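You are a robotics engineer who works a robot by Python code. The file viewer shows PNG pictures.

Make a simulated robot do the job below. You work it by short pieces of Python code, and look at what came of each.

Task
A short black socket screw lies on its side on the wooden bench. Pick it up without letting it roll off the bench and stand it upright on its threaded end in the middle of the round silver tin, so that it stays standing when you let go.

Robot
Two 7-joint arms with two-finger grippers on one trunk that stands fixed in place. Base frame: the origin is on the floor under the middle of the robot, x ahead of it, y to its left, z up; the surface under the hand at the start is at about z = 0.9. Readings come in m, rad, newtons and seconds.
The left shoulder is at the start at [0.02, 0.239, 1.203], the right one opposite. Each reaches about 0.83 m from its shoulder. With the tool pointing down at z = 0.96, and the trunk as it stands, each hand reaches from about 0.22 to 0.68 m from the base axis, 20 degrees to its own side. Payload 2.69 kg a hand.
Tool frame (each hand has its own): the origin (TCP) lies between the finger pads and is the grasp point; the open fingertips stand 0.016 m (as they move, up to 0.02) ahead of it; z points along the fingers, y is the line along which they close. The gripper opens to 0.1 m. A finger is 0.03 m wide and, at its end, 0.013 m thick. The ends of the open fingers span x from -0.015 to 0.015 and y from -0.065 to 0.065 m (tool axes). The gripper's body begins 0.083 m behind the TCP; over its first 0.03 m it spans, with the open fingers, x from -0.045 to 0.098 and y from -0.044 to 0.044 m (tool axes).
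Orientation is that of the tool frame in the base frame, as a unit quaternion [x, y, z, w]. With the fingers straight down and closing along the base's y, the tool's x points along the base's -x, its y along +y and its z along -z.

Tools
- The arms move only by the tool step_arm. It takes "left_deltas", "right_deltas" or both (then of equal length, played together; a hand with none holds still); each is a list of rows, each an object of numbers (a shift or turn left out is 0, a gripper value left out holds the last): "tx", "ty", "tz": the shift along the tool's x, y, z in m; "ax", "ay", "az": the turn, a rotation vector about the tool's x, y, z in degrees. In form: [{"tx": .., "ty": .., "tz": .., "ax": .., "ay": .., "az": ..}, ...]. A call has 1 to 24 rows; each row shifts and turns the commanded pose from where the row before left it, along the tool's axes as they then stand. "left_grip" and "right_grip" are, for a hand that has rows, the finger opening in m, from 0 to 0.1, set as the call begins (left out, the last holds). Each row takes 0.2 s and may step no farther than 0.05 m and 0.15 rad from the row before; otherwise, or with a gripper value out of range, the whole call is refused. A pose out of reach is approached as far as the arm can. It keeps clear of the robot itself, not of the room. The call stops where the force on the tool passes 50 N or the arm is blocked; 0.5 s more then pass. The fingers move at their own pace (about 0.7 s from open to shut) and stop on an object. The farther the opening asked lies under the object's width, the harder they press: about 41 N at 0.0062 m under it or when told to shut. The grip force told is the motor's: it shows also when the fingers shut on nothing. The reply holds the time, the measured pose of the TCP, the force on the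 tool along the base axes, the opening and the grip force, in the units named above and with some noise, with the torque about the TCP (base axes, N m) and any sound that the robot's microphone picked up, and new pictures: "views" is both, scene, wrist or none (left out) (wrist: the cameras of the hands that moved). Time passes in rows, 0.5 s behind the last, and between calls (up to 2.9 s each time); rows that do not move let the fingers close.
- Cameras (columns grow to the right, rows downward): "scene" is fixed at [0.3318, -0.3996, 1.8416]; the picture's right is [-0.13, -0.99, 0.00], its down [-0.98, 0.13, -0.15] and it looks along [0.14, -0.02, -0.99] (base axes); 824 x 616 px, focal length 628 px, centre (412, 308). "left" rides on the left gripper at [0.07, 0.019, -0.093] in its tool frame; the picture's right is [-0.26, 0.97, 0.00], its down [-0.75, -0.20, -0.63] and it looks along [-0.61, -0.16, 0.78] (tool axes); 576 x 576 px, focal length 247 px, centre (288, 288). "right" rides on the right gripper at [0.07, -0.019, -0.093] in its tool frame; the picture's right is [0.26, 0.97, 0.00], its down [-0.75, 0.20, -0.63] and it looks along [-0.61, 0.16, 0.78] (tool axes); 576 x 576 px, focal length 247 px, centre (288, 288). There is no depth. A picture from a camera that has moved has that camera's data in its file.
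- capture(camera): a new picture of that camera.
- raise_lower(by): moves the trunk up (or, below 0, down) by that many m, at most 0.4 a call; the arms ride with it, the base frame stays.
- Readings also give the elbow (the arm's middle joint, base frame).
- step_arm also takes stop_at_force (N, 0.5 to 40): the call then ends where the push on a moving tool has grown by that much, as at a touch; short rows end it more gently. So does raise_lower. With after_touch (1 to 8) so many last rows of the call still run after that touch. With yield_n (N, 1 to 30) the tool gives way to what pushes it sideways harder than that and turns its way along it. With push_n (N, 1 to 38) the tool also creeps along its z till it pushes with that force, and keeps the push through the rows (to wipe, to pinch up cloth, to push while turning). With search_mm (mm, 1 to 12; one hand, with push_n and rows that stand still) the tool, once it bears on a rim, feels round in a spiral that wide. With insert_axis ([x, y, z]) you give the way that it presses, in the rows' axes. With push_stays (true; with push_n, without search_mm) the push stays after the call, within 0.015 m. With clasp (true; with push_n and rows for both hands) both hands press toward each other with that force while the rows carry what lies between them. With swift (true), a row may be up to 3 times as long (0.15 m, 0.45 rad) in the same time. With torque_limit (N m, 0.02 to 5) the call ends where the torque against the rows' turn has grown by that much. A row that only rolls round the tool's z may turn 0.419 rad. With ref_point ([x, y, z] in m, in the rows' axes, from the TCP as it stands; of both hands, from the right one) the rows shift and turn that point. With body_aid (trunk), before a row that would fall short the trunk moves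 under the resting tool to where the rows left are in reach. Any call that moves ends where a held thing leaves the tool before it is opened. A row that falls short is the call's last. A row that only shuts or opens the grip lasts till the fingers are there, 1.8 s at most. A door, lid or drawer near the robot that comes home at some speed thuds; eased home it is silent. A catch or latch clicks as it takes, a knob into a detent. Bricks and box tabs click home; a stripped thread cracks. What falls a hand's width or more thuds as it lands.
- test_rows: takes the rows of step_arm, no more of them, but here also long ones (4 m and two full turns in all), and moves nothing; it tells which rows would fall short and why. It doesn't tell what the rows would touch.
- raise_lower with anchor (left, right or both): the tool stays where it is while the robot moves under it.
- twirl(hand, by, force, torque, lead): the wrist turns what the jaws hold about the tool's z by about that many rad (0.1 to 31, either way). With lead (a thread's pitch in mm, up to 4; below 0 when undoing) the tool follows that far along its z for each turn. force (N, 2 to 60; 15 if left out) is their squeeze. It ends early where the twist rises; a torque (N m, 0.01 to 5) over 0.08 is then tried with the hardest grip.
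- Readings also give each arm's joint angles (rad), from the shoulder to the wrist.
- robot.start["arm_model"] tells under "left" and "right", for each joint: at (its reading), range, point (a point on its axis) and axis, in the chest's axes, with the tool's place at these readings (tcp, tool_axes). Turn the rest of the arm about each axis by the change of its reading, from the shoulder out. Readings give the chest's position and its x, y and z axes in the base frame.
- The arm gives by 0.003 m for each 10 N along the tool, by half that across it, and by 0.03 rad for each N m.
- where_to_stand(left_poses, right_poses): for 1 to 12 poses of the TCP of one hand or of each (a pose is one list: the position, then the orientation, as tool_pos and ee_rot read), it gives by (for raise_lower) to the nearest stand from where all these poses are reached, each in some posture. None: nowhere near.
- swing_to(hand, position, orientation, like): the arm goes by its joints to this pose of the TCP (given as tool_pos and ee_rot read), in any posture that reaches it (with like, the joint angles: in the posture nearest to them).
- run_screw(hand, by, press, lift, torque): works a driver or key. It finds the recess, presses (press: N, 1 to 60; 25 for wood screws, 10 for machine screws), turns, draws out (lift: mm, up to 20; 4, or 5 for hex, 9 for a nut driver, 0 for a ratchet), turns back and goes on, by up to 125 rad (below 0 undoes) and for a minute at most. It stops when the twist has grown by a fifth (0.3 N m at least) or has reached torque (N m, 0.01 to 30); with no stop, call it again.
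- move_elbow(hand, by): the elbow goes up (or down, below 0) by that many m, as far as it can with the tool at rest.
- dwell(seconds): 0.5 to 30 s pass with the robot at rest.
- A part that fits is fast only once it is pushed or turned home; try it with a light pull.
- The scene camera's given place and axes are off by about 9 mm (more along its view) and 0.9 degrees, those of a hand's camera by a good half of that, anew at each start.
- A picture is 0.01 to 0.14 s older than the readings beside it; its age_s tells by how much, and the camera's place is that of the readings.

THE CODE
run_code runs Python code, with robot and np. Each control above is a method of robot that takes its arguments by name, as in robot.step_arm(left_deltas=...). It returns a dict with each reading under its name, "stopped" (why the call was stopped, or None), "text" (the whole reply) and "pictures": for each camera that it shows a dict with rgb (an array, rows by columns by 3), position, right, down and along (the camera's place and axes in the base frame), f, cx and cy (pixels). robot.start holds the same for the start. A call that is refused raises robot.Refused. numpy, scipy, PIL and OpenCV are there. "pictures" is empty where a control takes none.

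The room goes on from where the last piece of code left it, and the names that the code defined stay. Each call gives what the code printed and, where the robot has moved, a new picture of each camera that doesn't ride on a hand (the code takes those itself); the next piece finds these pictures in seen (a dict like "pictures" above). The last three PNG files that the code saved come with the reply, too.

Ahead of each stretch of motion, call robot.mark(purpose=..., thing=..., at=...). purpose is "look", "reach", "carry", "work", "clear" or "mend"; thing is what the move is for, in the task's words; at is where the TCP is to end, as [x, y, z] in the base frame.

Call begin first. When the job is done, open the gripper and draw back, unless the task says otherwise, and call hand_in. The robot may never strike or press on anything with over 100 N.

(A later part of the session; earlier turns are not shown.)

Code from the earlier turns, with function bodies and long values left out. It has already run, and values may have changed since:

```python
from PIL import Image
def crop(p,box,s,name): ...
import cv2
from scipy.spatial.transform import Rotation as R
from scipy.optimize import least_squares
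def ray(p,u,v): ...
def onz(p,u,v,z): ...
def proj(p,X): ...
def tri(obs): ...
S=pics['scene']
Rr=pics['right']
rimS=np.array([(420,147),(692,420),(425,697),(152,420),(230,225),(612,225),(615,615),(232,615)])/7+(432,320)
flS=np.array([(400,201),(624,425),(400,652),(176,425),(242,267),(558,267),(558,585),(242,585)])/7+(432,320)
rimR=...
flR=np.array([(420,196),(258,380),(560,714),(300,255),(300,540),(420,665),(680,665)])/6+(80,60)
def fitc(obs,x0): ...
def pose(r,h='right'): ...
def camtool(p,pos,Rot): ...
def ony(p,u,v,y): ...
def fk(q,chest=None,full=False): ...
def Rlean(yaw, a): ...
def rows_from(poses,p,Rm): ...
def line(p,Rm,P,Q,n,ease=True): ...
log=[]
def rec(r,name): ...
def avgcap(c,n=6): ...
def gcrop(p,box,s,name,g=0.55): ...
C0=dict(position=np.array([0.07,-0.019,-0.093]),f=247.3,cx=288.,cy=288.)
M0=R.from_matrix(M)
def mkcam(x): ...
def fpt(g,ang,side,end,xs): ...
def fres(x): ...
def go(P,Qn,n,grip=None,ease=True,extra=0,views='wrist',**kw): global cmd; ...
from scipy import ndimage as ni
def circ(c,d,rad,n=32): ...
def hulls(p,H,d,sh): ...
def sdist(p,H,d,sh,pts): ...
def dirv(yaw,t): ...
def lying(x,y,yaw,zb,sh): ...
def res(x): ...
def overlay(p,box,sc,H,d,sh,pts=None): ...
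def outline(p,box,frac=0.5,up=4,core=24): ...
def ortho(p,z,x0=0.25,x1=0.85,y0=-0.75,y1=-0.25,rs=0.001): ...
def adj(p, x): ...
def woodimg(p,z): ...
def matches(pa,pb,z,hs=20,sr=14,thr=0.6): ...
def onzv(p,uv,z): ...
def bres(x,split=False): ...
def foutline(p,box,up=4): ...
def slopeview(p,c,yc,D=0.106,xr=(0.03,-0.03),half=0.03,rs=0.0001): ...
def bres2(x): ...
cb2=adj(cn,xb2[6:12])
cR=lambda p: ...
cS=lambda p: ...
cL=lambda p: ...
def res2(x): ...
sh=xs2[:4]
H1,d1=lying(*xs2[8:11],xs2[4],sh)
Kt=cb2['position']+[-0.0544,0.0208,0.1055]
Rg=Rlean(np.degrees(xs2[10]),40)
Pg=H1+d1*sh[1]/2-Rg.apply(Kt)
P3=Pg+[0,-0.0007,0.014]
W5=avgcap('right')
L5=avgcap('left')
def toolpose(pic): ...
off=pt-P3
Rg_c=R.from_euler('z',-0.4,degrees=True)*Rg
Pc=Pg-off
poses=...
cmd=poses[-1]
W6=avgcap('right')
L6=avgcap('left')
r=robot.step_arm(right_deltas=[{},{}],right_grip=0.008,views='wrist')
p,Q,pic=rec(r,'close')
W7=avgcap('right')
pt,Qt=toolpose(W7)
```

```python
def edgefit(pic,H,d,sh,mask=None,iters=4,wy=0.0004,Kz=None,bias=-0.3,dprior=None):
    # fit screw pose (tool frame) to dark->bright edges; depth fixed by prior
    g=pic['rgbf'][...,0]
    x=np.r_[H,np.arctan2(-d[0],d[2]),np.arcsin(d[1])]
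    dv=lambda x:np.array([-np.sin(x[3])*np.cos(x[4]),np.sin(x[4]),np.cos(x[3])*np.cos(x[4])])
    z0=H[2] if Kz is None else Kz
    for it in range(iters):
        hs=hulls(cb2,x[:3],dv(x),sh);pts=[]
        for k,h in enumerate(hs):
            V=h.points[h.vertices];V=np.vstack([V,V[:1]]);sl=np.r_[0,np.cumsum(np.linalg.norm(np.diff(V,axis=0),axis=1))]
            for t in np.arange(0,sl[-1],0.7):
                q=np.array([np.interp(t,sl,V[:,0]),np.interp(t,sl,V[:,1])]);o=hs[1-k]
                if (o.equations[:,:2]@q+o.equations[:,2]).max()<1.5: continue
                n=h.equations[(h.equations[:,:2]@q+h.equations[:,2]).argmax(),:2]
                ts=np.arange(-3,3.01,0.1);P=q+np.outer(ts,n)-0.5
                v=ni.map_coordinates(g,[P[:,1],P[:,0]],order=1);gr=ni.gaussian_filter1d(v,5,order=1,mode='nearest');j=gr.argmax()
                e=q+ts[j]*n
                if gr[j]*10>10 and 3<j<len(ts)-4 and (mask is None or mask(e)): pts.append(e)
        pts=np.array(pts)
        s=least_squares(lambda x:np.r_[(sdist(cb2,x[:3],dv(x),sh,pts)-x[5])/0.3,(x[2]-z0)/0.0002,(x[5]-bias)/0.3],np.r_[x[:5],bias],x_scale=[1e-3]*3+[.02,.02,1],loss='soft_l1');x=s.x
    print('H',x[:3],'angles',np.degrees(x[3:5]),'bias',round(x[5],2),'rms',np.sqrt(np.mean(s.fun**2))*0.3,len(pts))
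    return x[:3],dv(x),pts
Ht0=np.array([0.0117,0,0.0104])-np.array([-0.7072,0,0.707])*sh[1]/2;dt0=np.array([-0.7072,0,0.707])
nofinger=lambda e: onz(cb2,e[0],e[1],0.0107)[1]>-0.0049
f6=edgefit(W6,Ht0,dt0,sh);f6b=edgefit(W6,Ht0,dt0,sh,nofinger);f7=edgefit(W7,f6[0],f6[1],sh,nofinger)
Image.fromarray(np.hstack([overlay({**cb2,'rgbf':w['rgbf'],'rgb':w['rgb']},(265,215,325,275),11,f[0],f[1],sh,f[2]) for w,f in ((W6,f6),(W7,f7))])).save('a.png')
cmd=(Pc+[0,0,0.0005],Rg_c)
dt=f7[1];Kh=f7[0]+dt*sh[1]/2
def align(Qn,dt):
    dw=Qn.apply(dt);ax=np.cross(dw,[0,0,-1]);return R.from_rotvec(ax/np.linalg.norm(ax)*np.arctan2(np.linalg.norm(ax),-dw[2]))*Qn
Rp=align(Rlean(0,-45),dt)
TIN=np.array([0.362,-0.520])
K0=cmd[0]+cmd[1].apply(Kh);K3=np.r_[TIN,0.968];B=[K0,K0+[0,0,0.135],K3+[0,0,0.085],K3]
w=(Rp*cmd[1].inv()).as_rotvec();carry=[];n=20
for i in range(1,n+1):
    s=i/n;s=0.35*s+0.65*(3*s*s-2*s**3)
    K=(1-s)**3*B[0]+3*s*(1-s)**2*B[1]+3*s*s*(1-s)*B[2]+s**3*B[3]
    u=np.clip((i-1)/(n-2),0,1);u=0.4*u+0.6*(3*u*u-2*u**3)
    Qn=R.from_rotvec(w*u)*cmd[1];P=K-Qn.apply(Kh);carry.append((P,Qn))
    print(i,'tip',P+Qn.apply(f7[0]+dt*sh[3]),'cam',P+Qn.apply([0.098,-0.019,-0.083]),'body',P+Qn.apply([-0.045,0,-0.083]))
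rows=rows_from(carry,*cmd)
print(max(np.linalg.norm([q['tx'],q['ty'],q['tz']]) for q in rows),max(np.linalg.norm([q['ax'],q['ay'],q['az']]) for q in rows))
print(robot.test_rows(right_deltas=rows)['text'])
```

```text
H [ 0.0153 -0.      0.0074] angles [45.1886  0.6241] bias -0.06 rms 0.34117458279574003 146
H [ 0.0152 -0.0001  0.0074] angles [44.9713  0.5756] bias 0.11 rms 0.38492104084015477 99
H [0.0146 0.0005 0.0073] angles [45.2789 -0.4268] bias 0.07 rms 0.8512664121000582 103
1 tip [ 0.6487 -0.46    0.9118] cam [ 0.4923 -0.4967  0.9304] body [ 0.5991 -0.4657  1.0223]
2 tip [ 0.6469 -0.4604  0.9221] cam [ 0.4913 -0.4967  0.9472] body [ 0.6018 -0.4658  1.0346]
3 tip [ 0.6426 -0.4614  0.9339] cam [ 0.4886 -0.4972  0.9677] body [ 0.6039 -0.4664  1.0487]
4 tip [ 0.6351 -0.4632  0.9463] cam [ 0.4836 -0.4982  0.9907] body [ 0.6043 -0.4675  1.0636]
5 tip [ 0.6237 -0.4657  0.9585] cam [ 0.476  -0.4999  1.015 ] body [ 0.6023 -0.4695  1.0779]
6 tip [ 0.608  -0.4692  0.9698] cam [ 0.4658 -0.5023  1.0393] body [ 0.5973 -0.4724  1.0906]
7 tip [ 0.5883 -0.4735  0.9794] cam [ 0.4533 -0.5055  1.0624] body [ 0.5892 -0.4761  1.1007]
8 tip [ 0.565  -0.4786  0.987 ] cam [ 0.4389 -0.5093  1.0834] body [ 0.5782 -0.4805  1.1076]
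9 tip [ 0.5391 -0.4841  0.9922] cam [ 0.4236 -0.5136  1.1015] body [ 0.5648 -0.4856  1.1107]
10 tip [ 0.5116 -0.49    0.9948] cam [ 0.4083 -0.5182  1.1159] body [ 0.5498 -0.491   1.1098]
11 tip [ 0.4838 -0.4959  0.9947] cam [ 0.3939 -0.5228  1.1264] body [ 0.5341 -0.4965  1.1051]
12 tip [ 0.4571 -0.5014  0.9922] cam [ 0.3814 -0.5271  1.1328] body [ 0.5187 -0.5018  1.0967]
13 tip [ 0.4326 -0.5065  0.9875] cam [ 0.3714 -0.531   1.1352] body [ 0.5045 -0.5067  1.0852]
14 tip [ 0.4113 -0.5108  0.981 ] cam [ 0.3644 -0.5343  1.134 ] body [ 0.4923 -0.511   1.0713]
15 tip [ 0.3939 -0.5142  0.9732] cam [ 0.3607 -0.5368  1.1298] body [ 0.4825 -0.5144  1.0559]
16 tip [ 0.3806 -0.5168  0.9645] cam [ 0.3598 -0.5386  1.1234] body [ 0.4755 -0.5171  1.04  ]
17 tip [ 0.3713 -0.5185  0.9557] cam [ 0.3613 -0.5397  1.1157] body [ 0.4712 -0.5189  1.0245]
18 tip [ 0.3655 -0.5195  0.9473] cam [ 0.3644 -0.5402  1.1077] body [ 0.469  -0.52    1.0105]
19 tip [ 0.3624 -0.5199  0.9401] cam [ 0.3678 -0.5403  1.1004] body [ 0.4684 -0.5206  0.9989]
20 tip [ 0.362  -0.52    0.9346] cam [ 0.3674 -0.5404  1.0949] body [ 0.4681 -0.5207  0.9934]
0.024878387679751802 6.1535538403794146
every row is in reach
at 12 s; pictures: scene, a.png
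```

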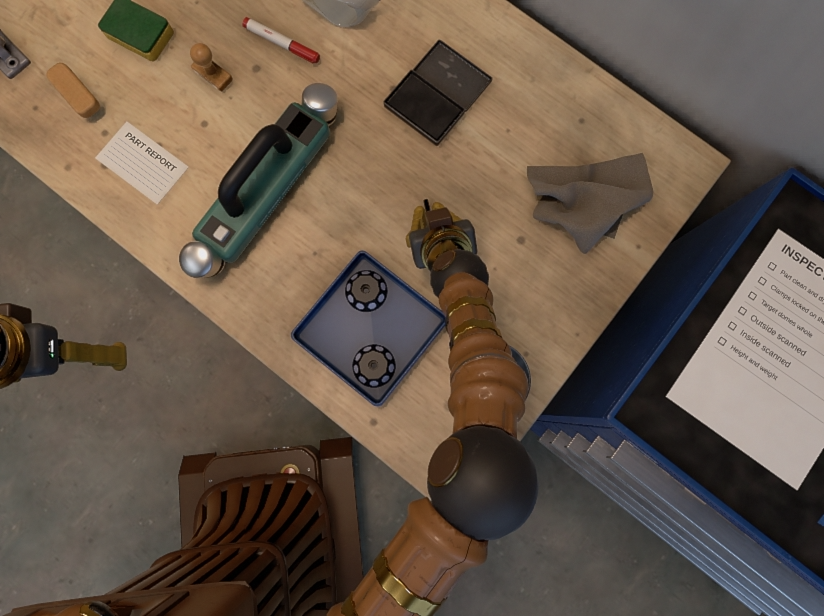

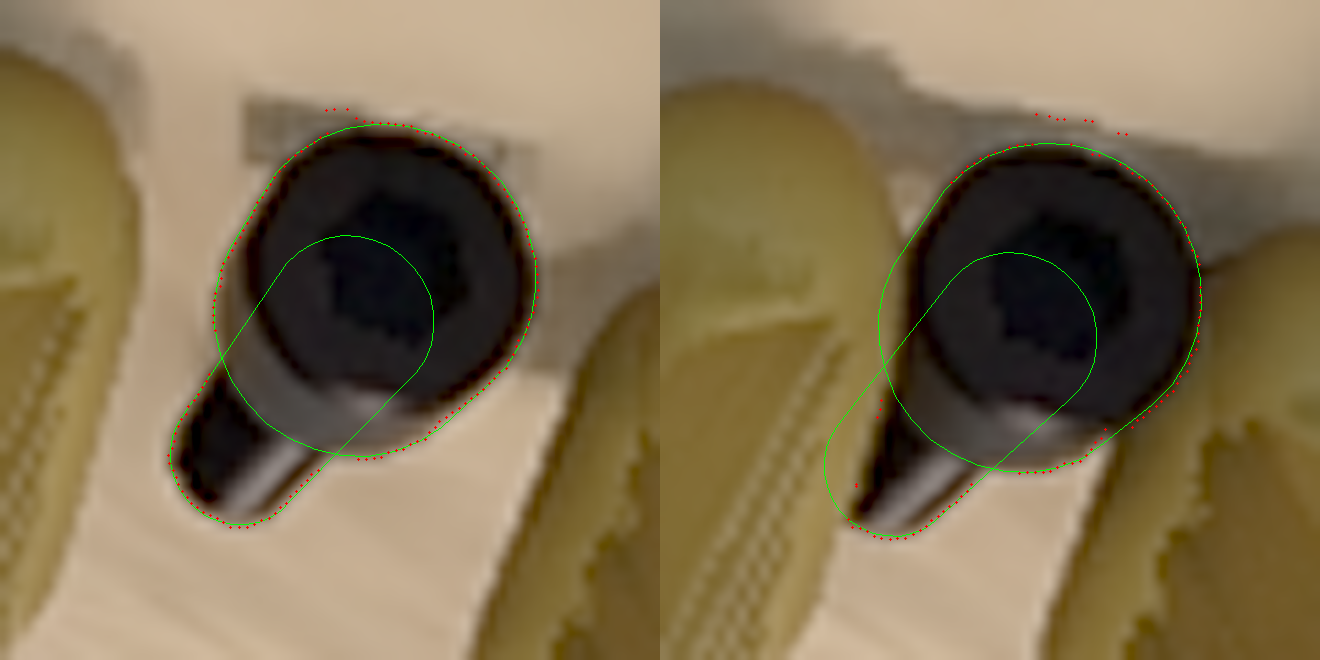

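```python
Pend=np.r_[TIN,0.902]-Rp.apply(f7[0]+dt*sh[3])
robot.mark(purpose='carry',thing='black socket screw',at=[float(x) for x in Pend])
r=robot.step_arm(right_deltas=rows,views='wrist');cmd=carry[-1]
p,Q,pic=rec(r,'over')
W8=avgcap('right');log[-1]['pic']=W8;S8=avgcap('scene')
pt,Qt=toolpose(W8);print(pt-cmd[0],(Qt*cmd[1].inv()).as_rotvec(degrees=True),p-cmd[0],(Q*cmd[1].inv()).as_rotvec(degrees=True))
Image.fromarray(W8['rgb']).resize((1152,1152),Image.BICUBIC).save('R.png')
nofinger=lambda e: onz(cb2,e[0],e[1],0.0107)[1]>-0.0044
f7=edgefit(W7,f6[0],f6[1],sh,nofinger);f8=edgefit(W8,f7[0],f7[1],sh,nofinger)
Image.fromarray(np.hstack([overlay({**cb2,'rgbf':w['rgbf'],'rgb':w['rgb']},(265,215,325,275),11,f[0],f[1],sh,f[2]) for w,f in ((W7,f7),(W8,f8))])).save('a.png')
print('axis world',Qt.apply(f8[1]),Q.apply(f8[1]),'tip',pt+Qt.apply(f8[0]+f8[1]*sh[3]))
gcrop(S8,(440,320,560,440),8,'b.png')
```

```text
over stopped: None pos [ 0.3769 -0.518   0.9677] quat [-0.003   0.9224  0.004  -0.3862] w 0.0118 ff 18.7 F [-0.1, 0.2, 0.1] T [0.06, 0.02, 0.01] q [1.918, 0.328, -0.485, 1.058, -0.051, -1.541, -0.585] elbow [0.313, -0.3564, 1.2795] chest [0.0226, -0.0001, 1.2029]
[-0.0009  0.0025  0.001 ] [0.0778 0.172  0.1517] [-0.0005  0.0025  0.0007] [0.1288 0.1543 0.1425]
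H [0.0145 0.0005 0.0074] angles [45.3092 -0.8087] bias 0.19 rms 0.7308046216718889 94
H [0.0144 0.0005 0.0074] angles [45.4792 -0.5539] bias 0.03 rms 0.1956211241980887 96
axis world [ 0.0005 -0.0009 -1.    ] [ 0.0008  0.     -1.    ] tip [ 0.3611 -0.5175  0.9354]
at 16 s; pictures: scene, R.png, a.png, b.png
```

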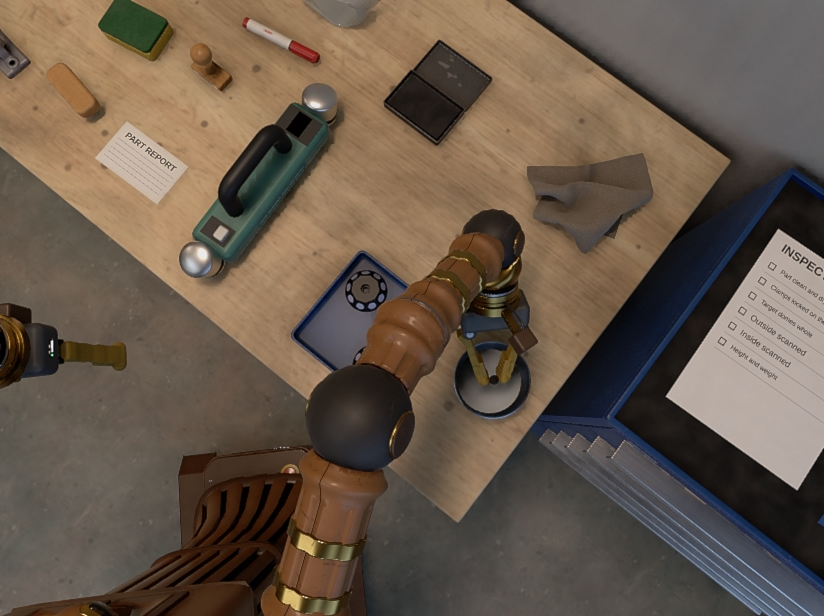

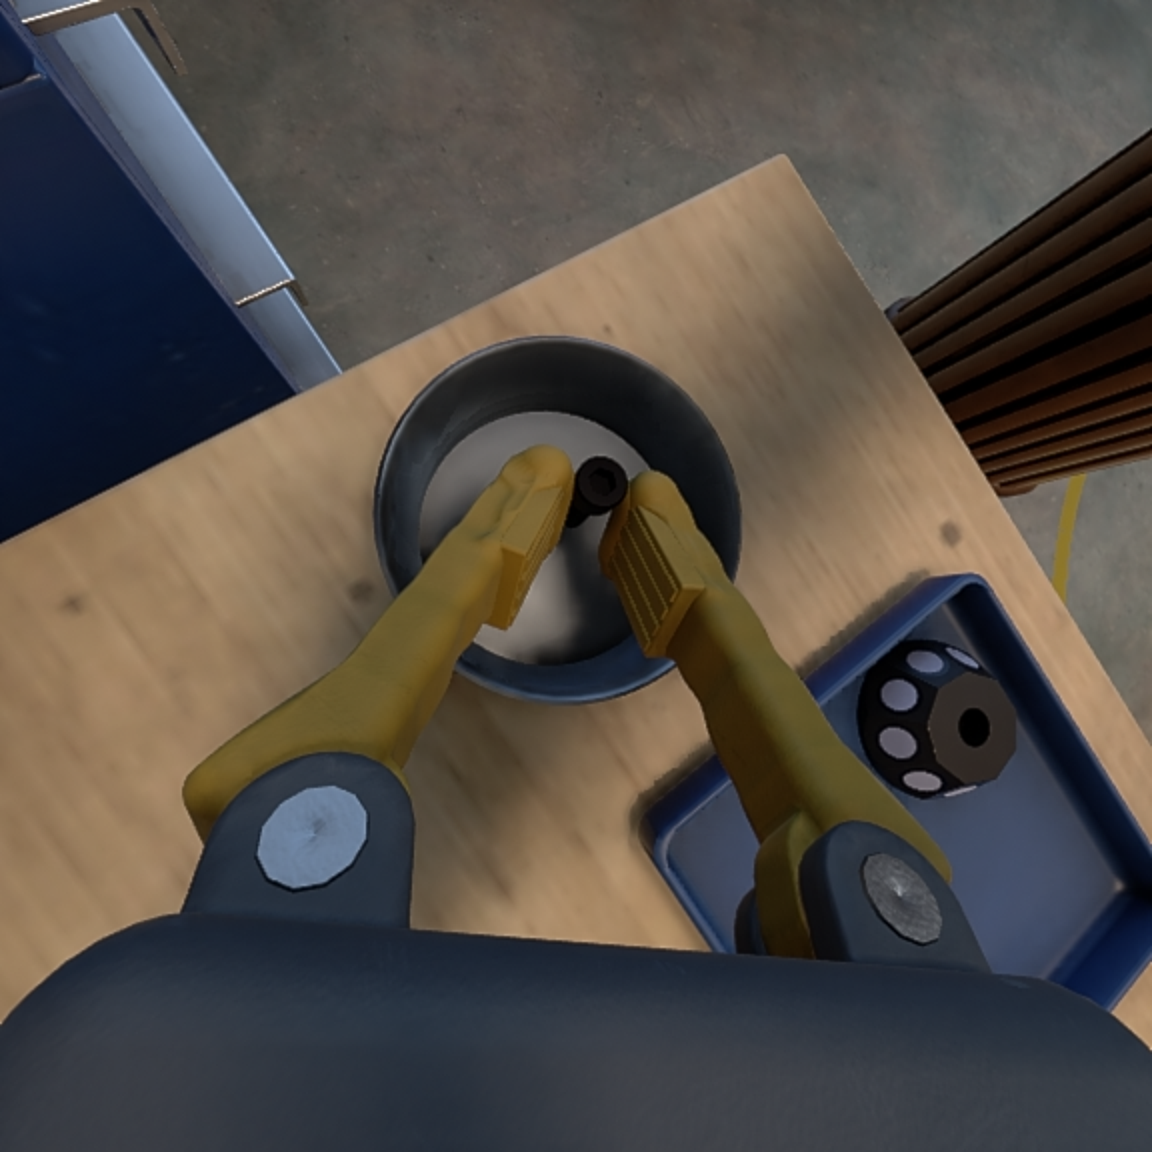

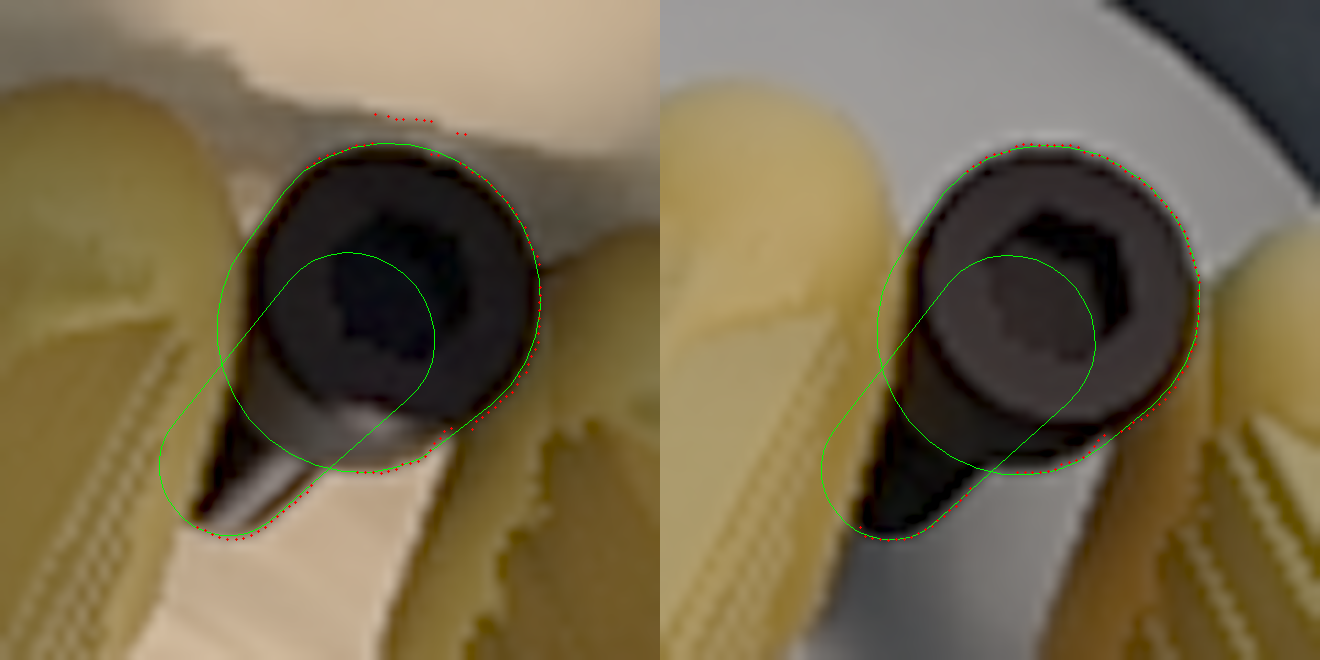

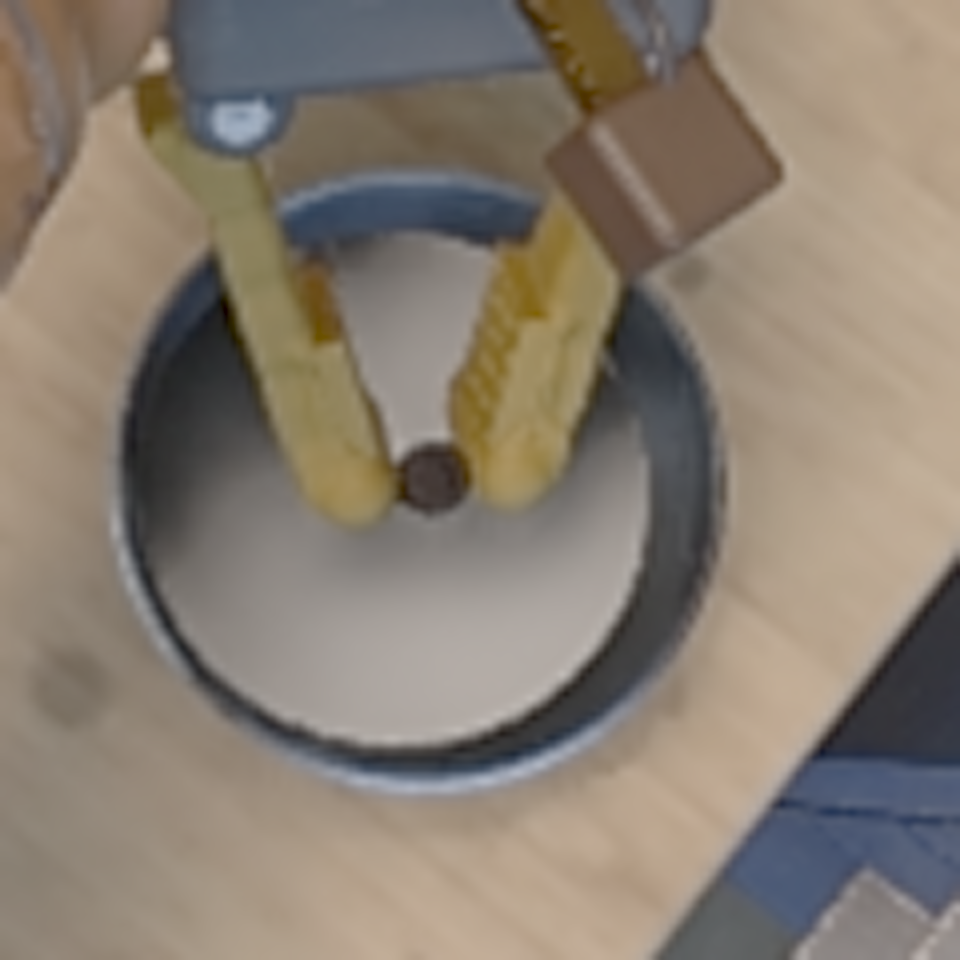

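```python
rim8=np.array([(555,336),(375,510),(741,510),(565,703),(430,382),(690,395),(480,685),(650,686)])/2
fl8=np.array([(545,411),(419,530),(455,444),(620,438),(550,664),(500,656),(615,646)])/2
xr,e=fitc([(cS(S),rimS),(cR(Rr),rimR),(cR(W8),rim8)],[.35,-.52,.94,.055]);print(xr,e)
xfl,e=fitc([(cS(S),flS),(cR(Rr),flR),(cR(W8),fl8)],[.35,-.52,.90,.05]);print(xfl,e)
for pts,zs in ((rim8,[0.935,0.9386,0.942]),(fl8,[0.898,0.902,0.906])):
  for z in zs:
    P=onzv(cR(W8),pts,z)[:,:2];s=least_squares(lambda x:np.hypot(*(P-x[:2]).T)-x[2],[.35,-.52,.05]);print(z,s.x,np.abs(s.fun).max())
for z in [0.894,0.898,0.902]:
    m=matches(cS(S),cR(W8),z,thr=0.5);A=onzv(cS(S),m[:,:2],z)[:,:2];Bm=onzv(cR(W8),m[:,2:4],z)[:,:2]
    T,inl=cv2.estimateAffinePartial2D((A-TIN)*1000,(Bm-TIN)*1000,ransacReprojThreshold=1.5);print(z,len(m),inl.sum(),T.ravel())
a=gcrop(W8,(170,150,390,370),4,None).copy()
for x in (xr,xfl):
    cv2.polylines(a,[((proj(cR(W8),circ(x[:3],np.array([0,0,1.]),x[3],90))-(170,150))*4).round().astype(np.int32)],True,(0,255,0),1)
Image.fromarray(a).save('a.png')
```

```text
[ 0.3618 -0.5189  0.941   0.0549] 0.0013474961383961453
[ 0.3621 -0.5192  0.9038  0.0471] 0.0009612134892667684
0.935 [ 0.3606 -0.5172  0.0573] 0.0005452441950685033
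0.9386 [ 0.3615 -0.5178  0.0559] 0.0005318638762580943
0.942 [ 0.3623 -0.5183  0.0546] 0.000519226914975579
0.898 [ 0.3608 -0.518   0.0486] 0.00039478674729421376
0.902 [ 0.3616 -0.5185  0.0476] 0.00038618962819444297
0.906 [ 0.3624 -0.5189  0.0465] 0.0003775923383539867
0.894 27 27 [ 1.0333  0.0006 -1.6136 -0.0006  1.0333  2.7616]
0.898 29 29 [ 1.0157  0.0005 -0.6561 -0.0005  1.0157  1.8305]
0.902 24 24 [ 0.9977  0.0002  0.2432 -0.0002  0.9977  0.899 ]
at 16 s; pictures: a.png
```

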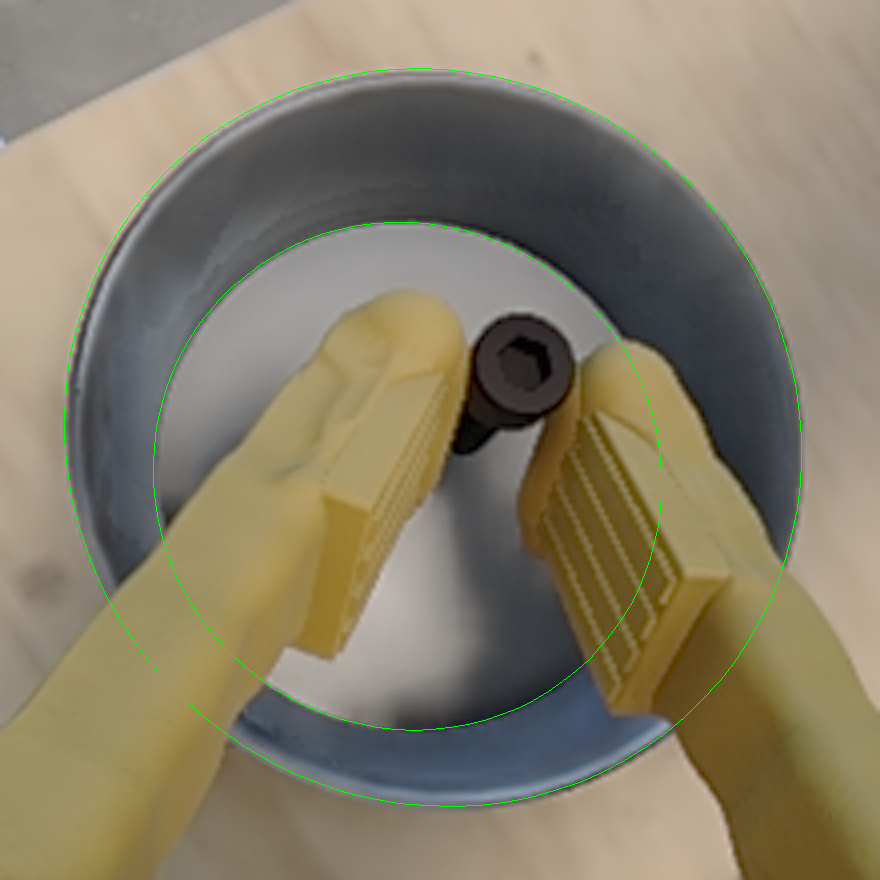

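```python
dxy=np.array([0.0011,-0.0011]);zs=[0.005,0.010,0.015,0.020,0.024,0.026,0.0272]+[0.0272+0.0006*i for i in range(1,17)]
poses=[(cmd[0]+np.r_[dxy*min(1,z/0.02),-z],cmd[1]) for z in zs]
r=robot.step_arm(right_deltas=rows_from(poses,*cmd),stop_at_force=1.8,views='wrist')
p,Q,pic=rec(r,'set')
W9=avgcap('right');log[-1]['pic']=W9;S9=avgcap('scene')
pt,Qt=toolpose(W9)
f9=edgefit(W9,f8[0],f8[1],sh,nofinger)
print('axis world',Qt.apply(f9[1]),Q.apply(f9[1]),'tip',pt+Qt.apply(f9[0]+f9[1]*sh[3]))
Image.fromarray(np.hstack([overlay({**cb2,'rgbf':w['rgbf'],'rgb':w['rgb']},(265,215,325,275),11,f[0],f[1],sh,f[2]) for w,f in ((W8,f8),(W9,f9))])).save('a.png')
Image.fromarray(W9['rgb']).resize((1152,1152),Image.BICUBIC).save('R.png')
gcrop(S9,(440,320,560,440),8,'b.png')
```

```text
set stopped: stopped in row 14 (right hand): the force on the tool changed by as much as was asked; the commanded pose now lies on the row's line, as far along as the tool got pos [ 0.3774 -0.5217  0.9388] quat [-0.003   0.9224  0.004  -0.3862] w 0.0118 ff 18.9 F [0.7, 0.1, 0.7] T [-0.01, 0.0, -0.03] q [1.841, 0.347, -0.461, 1.004, -0.037, -1.52, -0.574] elbow [0.3163, -0.3609, 1.2541] chest [0.0225, 0.0001, 1.2029]
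H [0.0142 0.0004 0.0074] angles [44.7625 -0.2921] bias 0.31 rms 0.13954067074139695 75
axis world [-0.011   0.0052 -0.9999] [-0.0117  0.0046 -0.9999] tip [ 0.3602 -0.5202  0.9055]
at 20 s; pictures: scene, a.png, R.png, b.png
```

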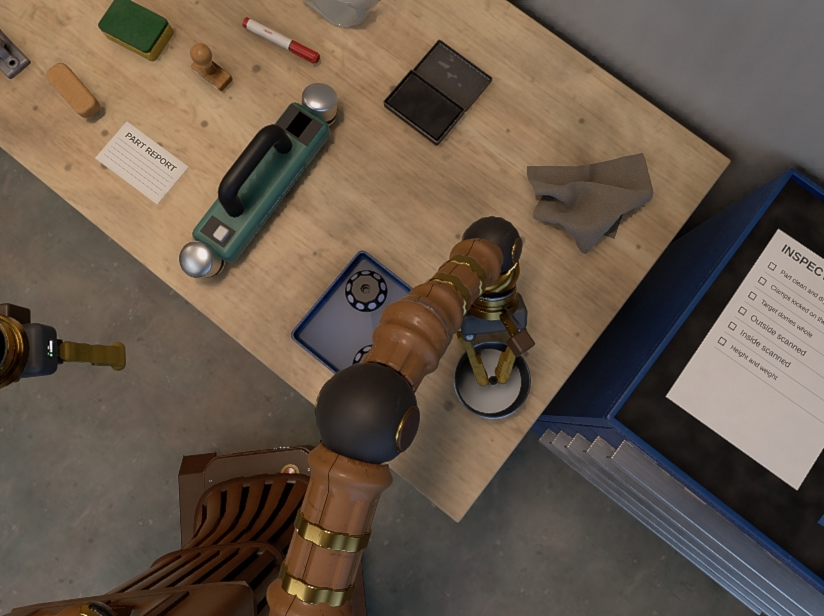

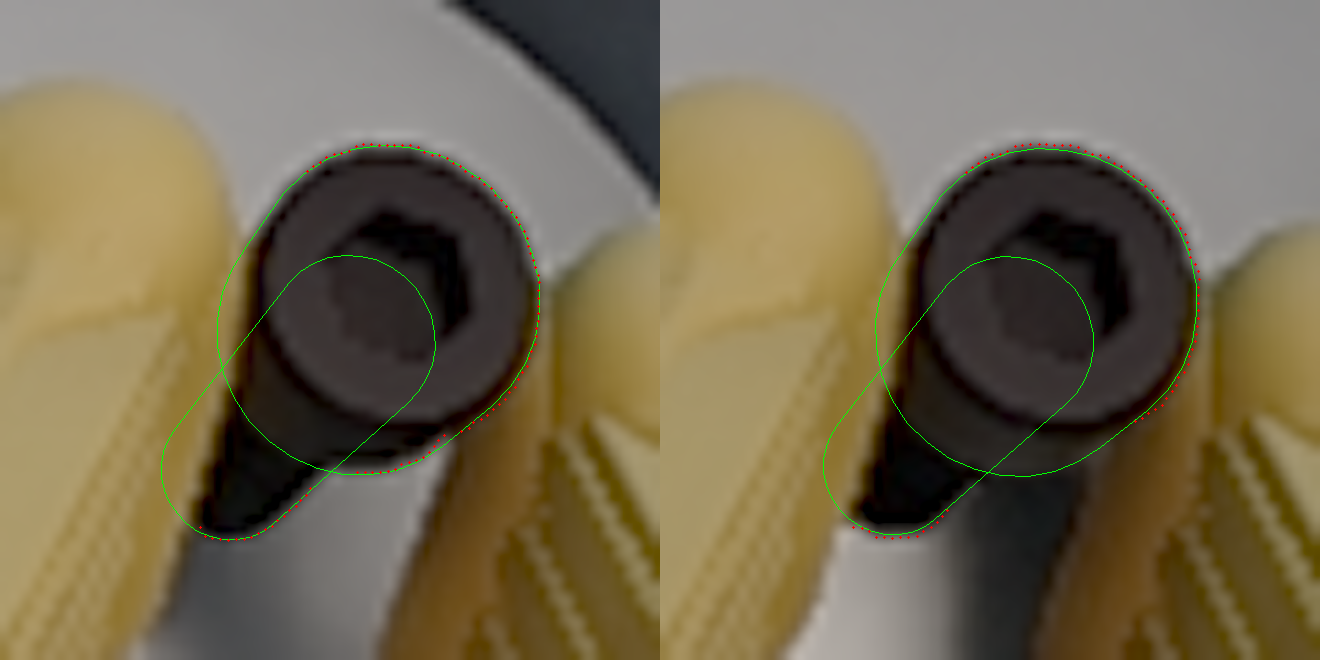

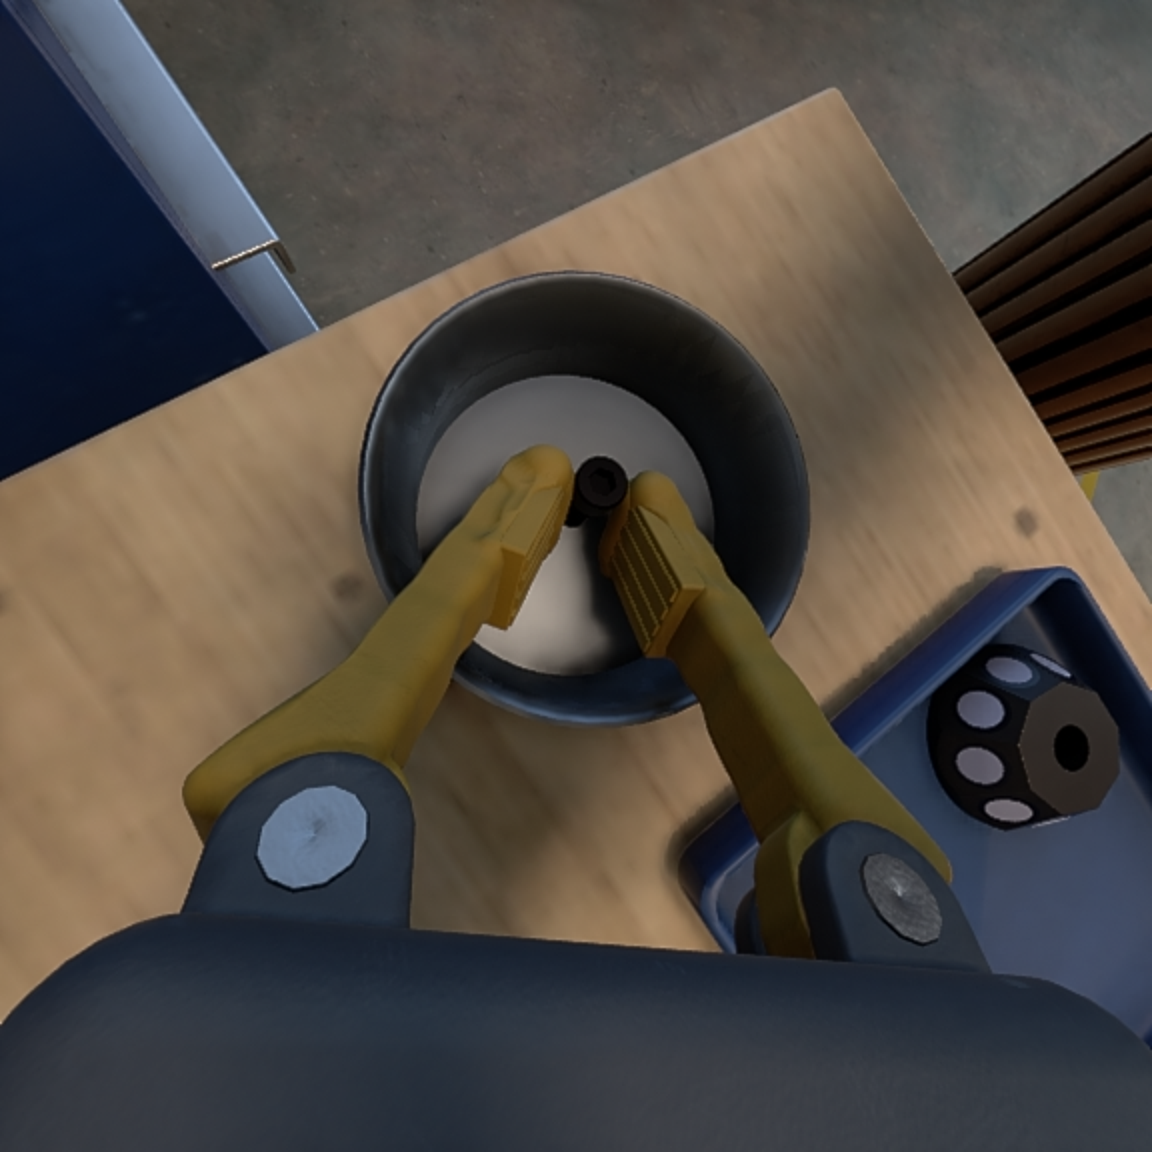

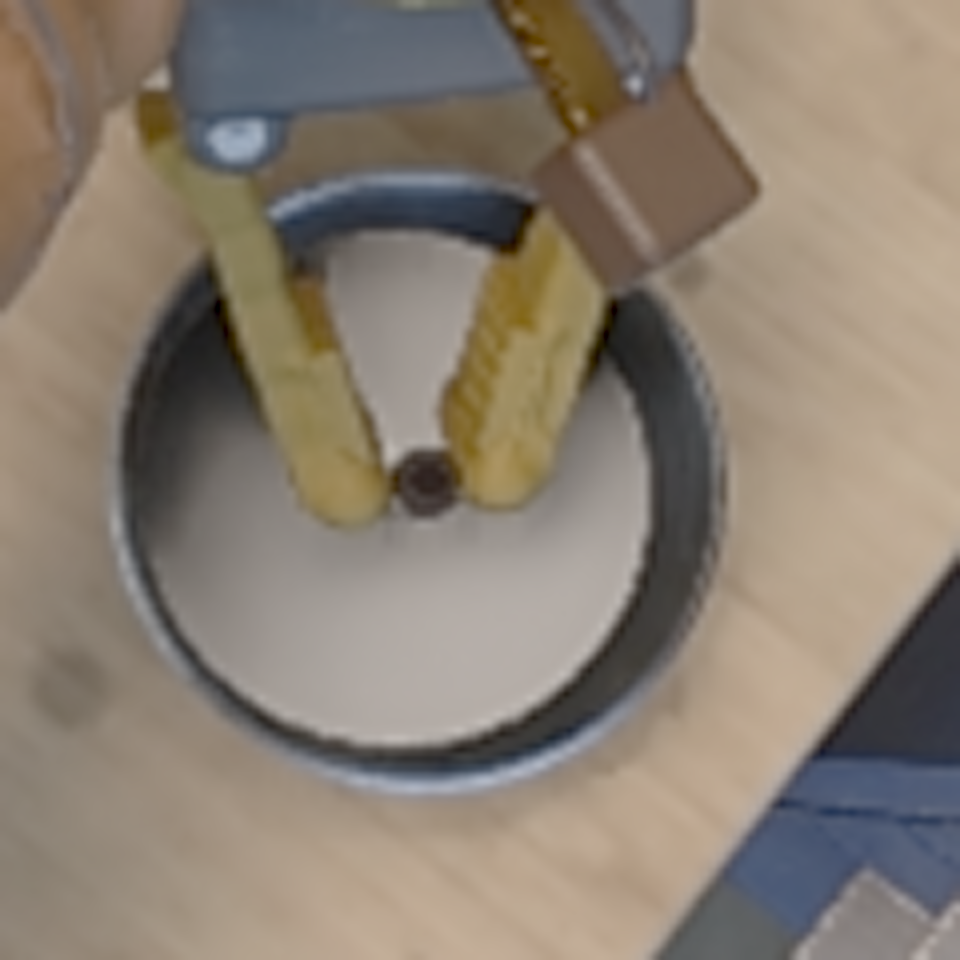

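```python
r=robot.dwell(seconds=0.8);p,Q,_=rec(r,'dw');print([l for l in r['text'].split('\n') if 'force' in l or 'mean' in l])
W10=avgcap('right');pt,Qt=toolpose(W10);print(pt)
fl9=np.array([(560,375),(416,512),(714,520),(455,418),(660,411),(560,674),(490,655),(630,662)])/2
tipw=pt+Qt.apply(f8[0]+f8[1]*sh[3])
P=onzv(cR(W10),fl9,tipw[2])[:,:2];s=least_squares(lambda x:np.hypot(*(P-x[:2]).T)-x[2],[.35,-.52,.05]);print(s.x,tipw)
```

```text
dw stopped: None pos [ 0.3772 -0.5218  0.9388] quat [-0.003   0.9224  0.004  -0.3862] w 0.0118 ff 19.1 F [0.8, 0.0, 0.9] T [0.05, -0.01, -0.01] q [1.841, 0.347, -0.461, 1.005, -0.038, -1.52, -0.574] elbow [0.315, -0.3631, 1.2601] chest [0.0225, 0.0001, 1.2029]
['left_force: [-0.5, -0.1, -0.6]', 'left_mean force: [-0.08, 0.32, 0.02]', 'left_finger_force: 0.0', 'right_force: [0.8, 0.0, 0.9]', 'right_mean force: [0.23, 0.46, 1.27]', 'right_finger_force: 19.1']
[ 0.3756 -0.5209  0.9382]
[ 0.3617 -0.5194  0.0466] [ 0.3603 -0.5205  0.9056]
at 20 s; pictures: scene
```

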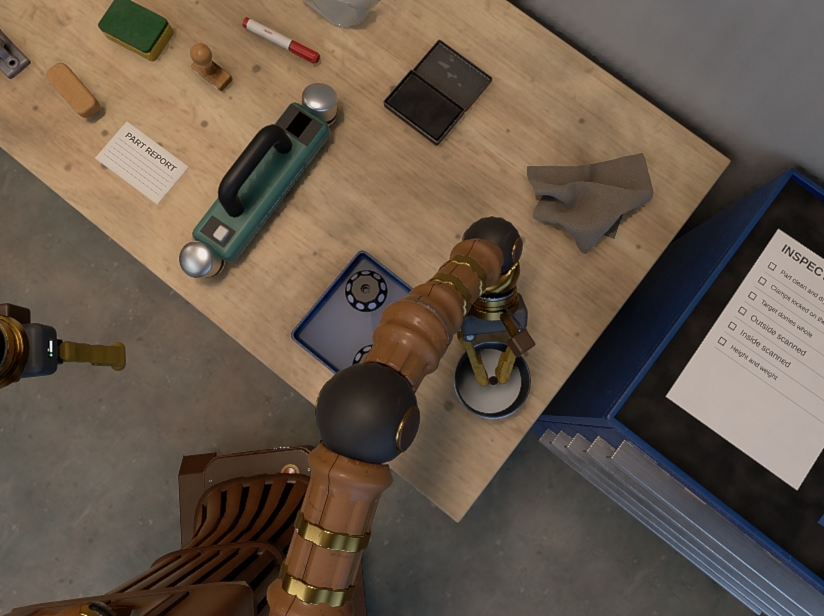

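```python
Pout=p+np.array([0.05,0.0,0.13])
robot.mark(purpose='clear',thing='black socket screw',at=[float(x) for x in Pout])
r=robot.step_arm(right_deltas=[{},{}],right_grip=0.024,views='wrist')
p,Q,pic=rec(r,'open');print(r['text'][-200:])
W11=avgcap('right');S11=avgcap('scene')
Image.fromarray(np.hstack([gcrop(x,(255,205,335,285),5,None) for x in (W10,pic,W11)])).save('a.png')
gcrop(S11,(440,320,560,440),8,'b.png')
```

```text
open stopped: None pos [ 0.376  -0.5201  0.9366] quat [-0.003   0.9221  0.005  -0.387 ] w 0.0236 ff 0.0 F [-0.3, -0.2, -0.6] T [-0.02, 0.0, -0.01] q [1.841, 0.347, -0.459, 1.005, -0.037, -1.52, -0.574] elbow [0.3159, -0.3596, 1.2542] chest [0.0225, 0.0, 1.2029]
rn about the tool's z of: [4.014, -2.793]
trunk travel left (down, up): [-0.43, 0.26]
chest position: [0.0225, 0.0, 1.2029]
chest axes: [[0.9998, 0.0, -0.0174], [0.0, 1.0, 0.0], [0.0174, 0.0, 0.9998]]
at 22 s; pictures: scene, a.png, b.png
```

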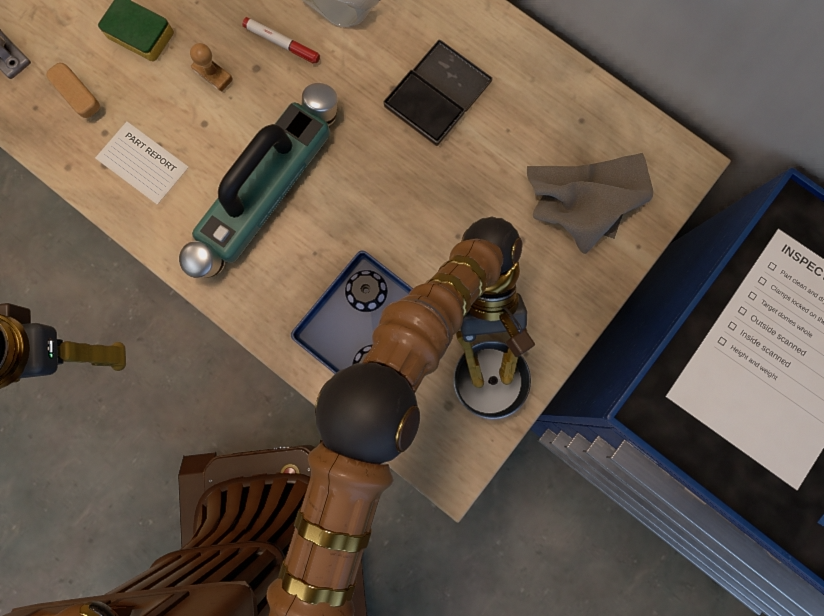

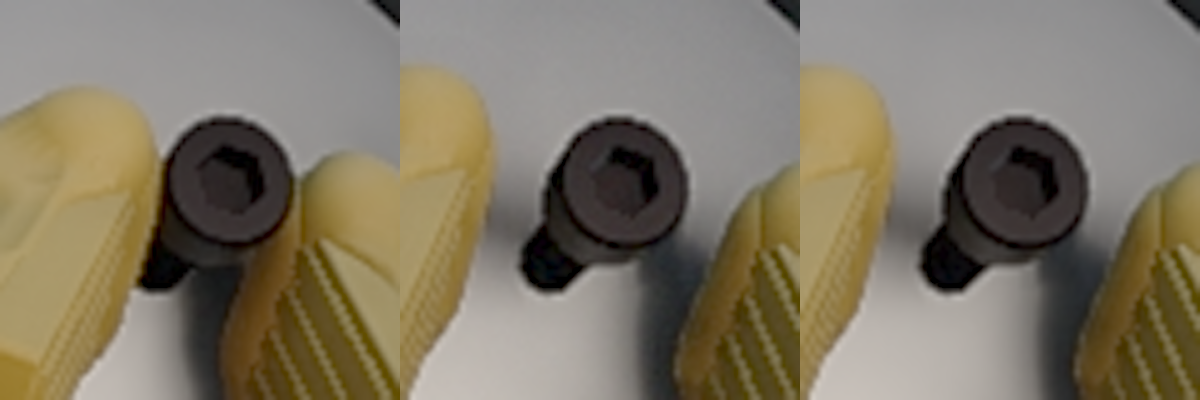

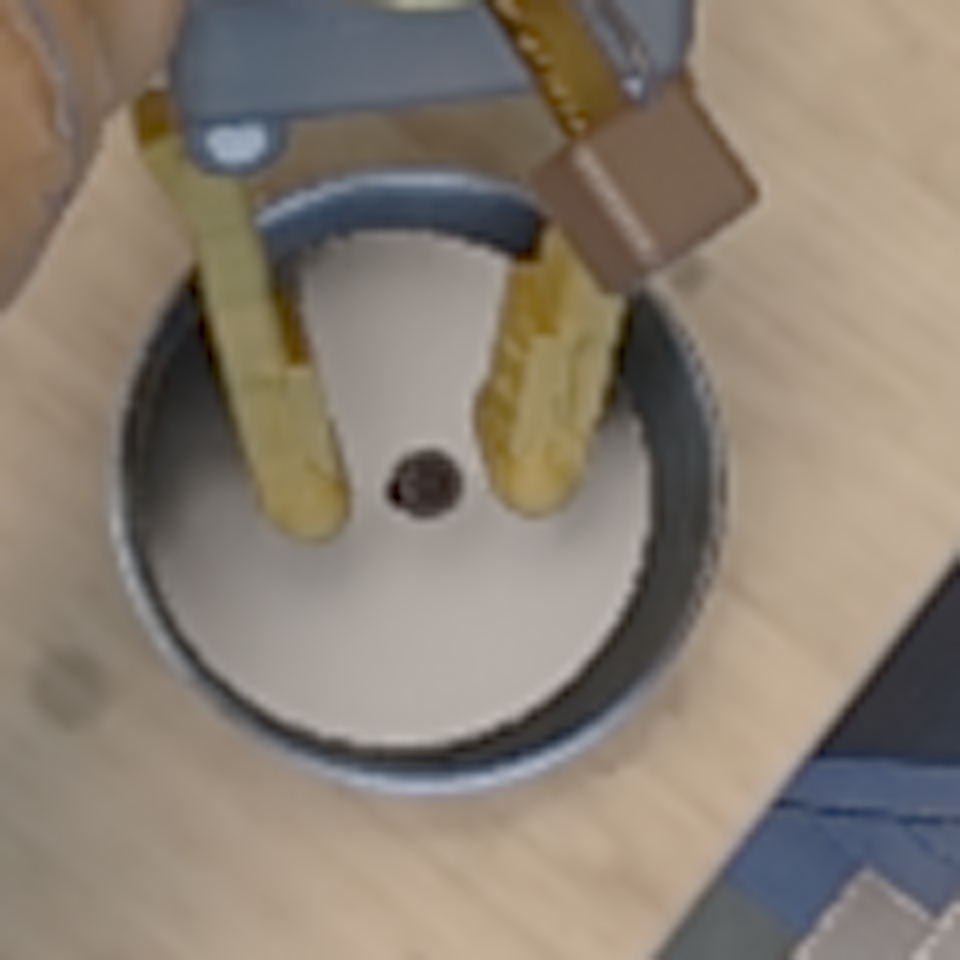

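```python
cmd=(p,cmd[1]);pa=p+np.array([0.014,0,0.045])
print(robot.test_rows(right_deltas=rows_from([(pa,cmd[1]),(Pout,cmd[1])],*cmd))['text'])
r=go(pa,cmd[1],5,views='none');rec(r,'out1')
if r['stopped'] is None:
    r=go(Pout,cmd[1],4,grip=0.08);rec(r,'out2')
W12=avgcap('right');S12=avgcap('scene')
gcrop(W12,(150,130,370,350),4,'a.png');gcrop(S12,(440,320,560,440),8,'b.png')
```

```text
right hand would fall short: row 2 (row 2: joint 6 at its end (1 is at the shoulder); short by 0.013 m and 0.0 rad; no clear posture reaches the last pose from here; it does with the tool turned by [-0.122, -0.192, 0.122] rad about the base axes; with body_aid the robot looks for a place from which the rows are in reach)
out1 stopped: None pos [ 0.3924 -0.5208  0.9835] quat [-0.004   0.9224  0.004  -0.3862] w 0.0236 ff 0.1 F [0.4, 0.1, -0.2] T [0.04, -0.01, 0.02] q [1.909, 0.339, -0.478, 0.96, -0.058, -1.625, -0.588] elbow [0.3108, -0.3582, 1.2791] chest [0.0225, 0.0, 1.2029]
out2 stopped: None pos [ 0.4246 -0.5208  1.0634] quat [-0.004   0.9224  0.004  -0.3862] w 0.0804 ff 0.0 F [0.2, 0.5, -0.6] T [-0.01, -0.03, 0.02] q [1.93, 0.326, -0.553, 0.723, -0.024, -1.883, -0.651] elbow [0.3101, -0.3533, 1.2875] chest [0.0224, -0.0001, 1.203]
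at 25 s; pictures: scene, a.png, b.png
```

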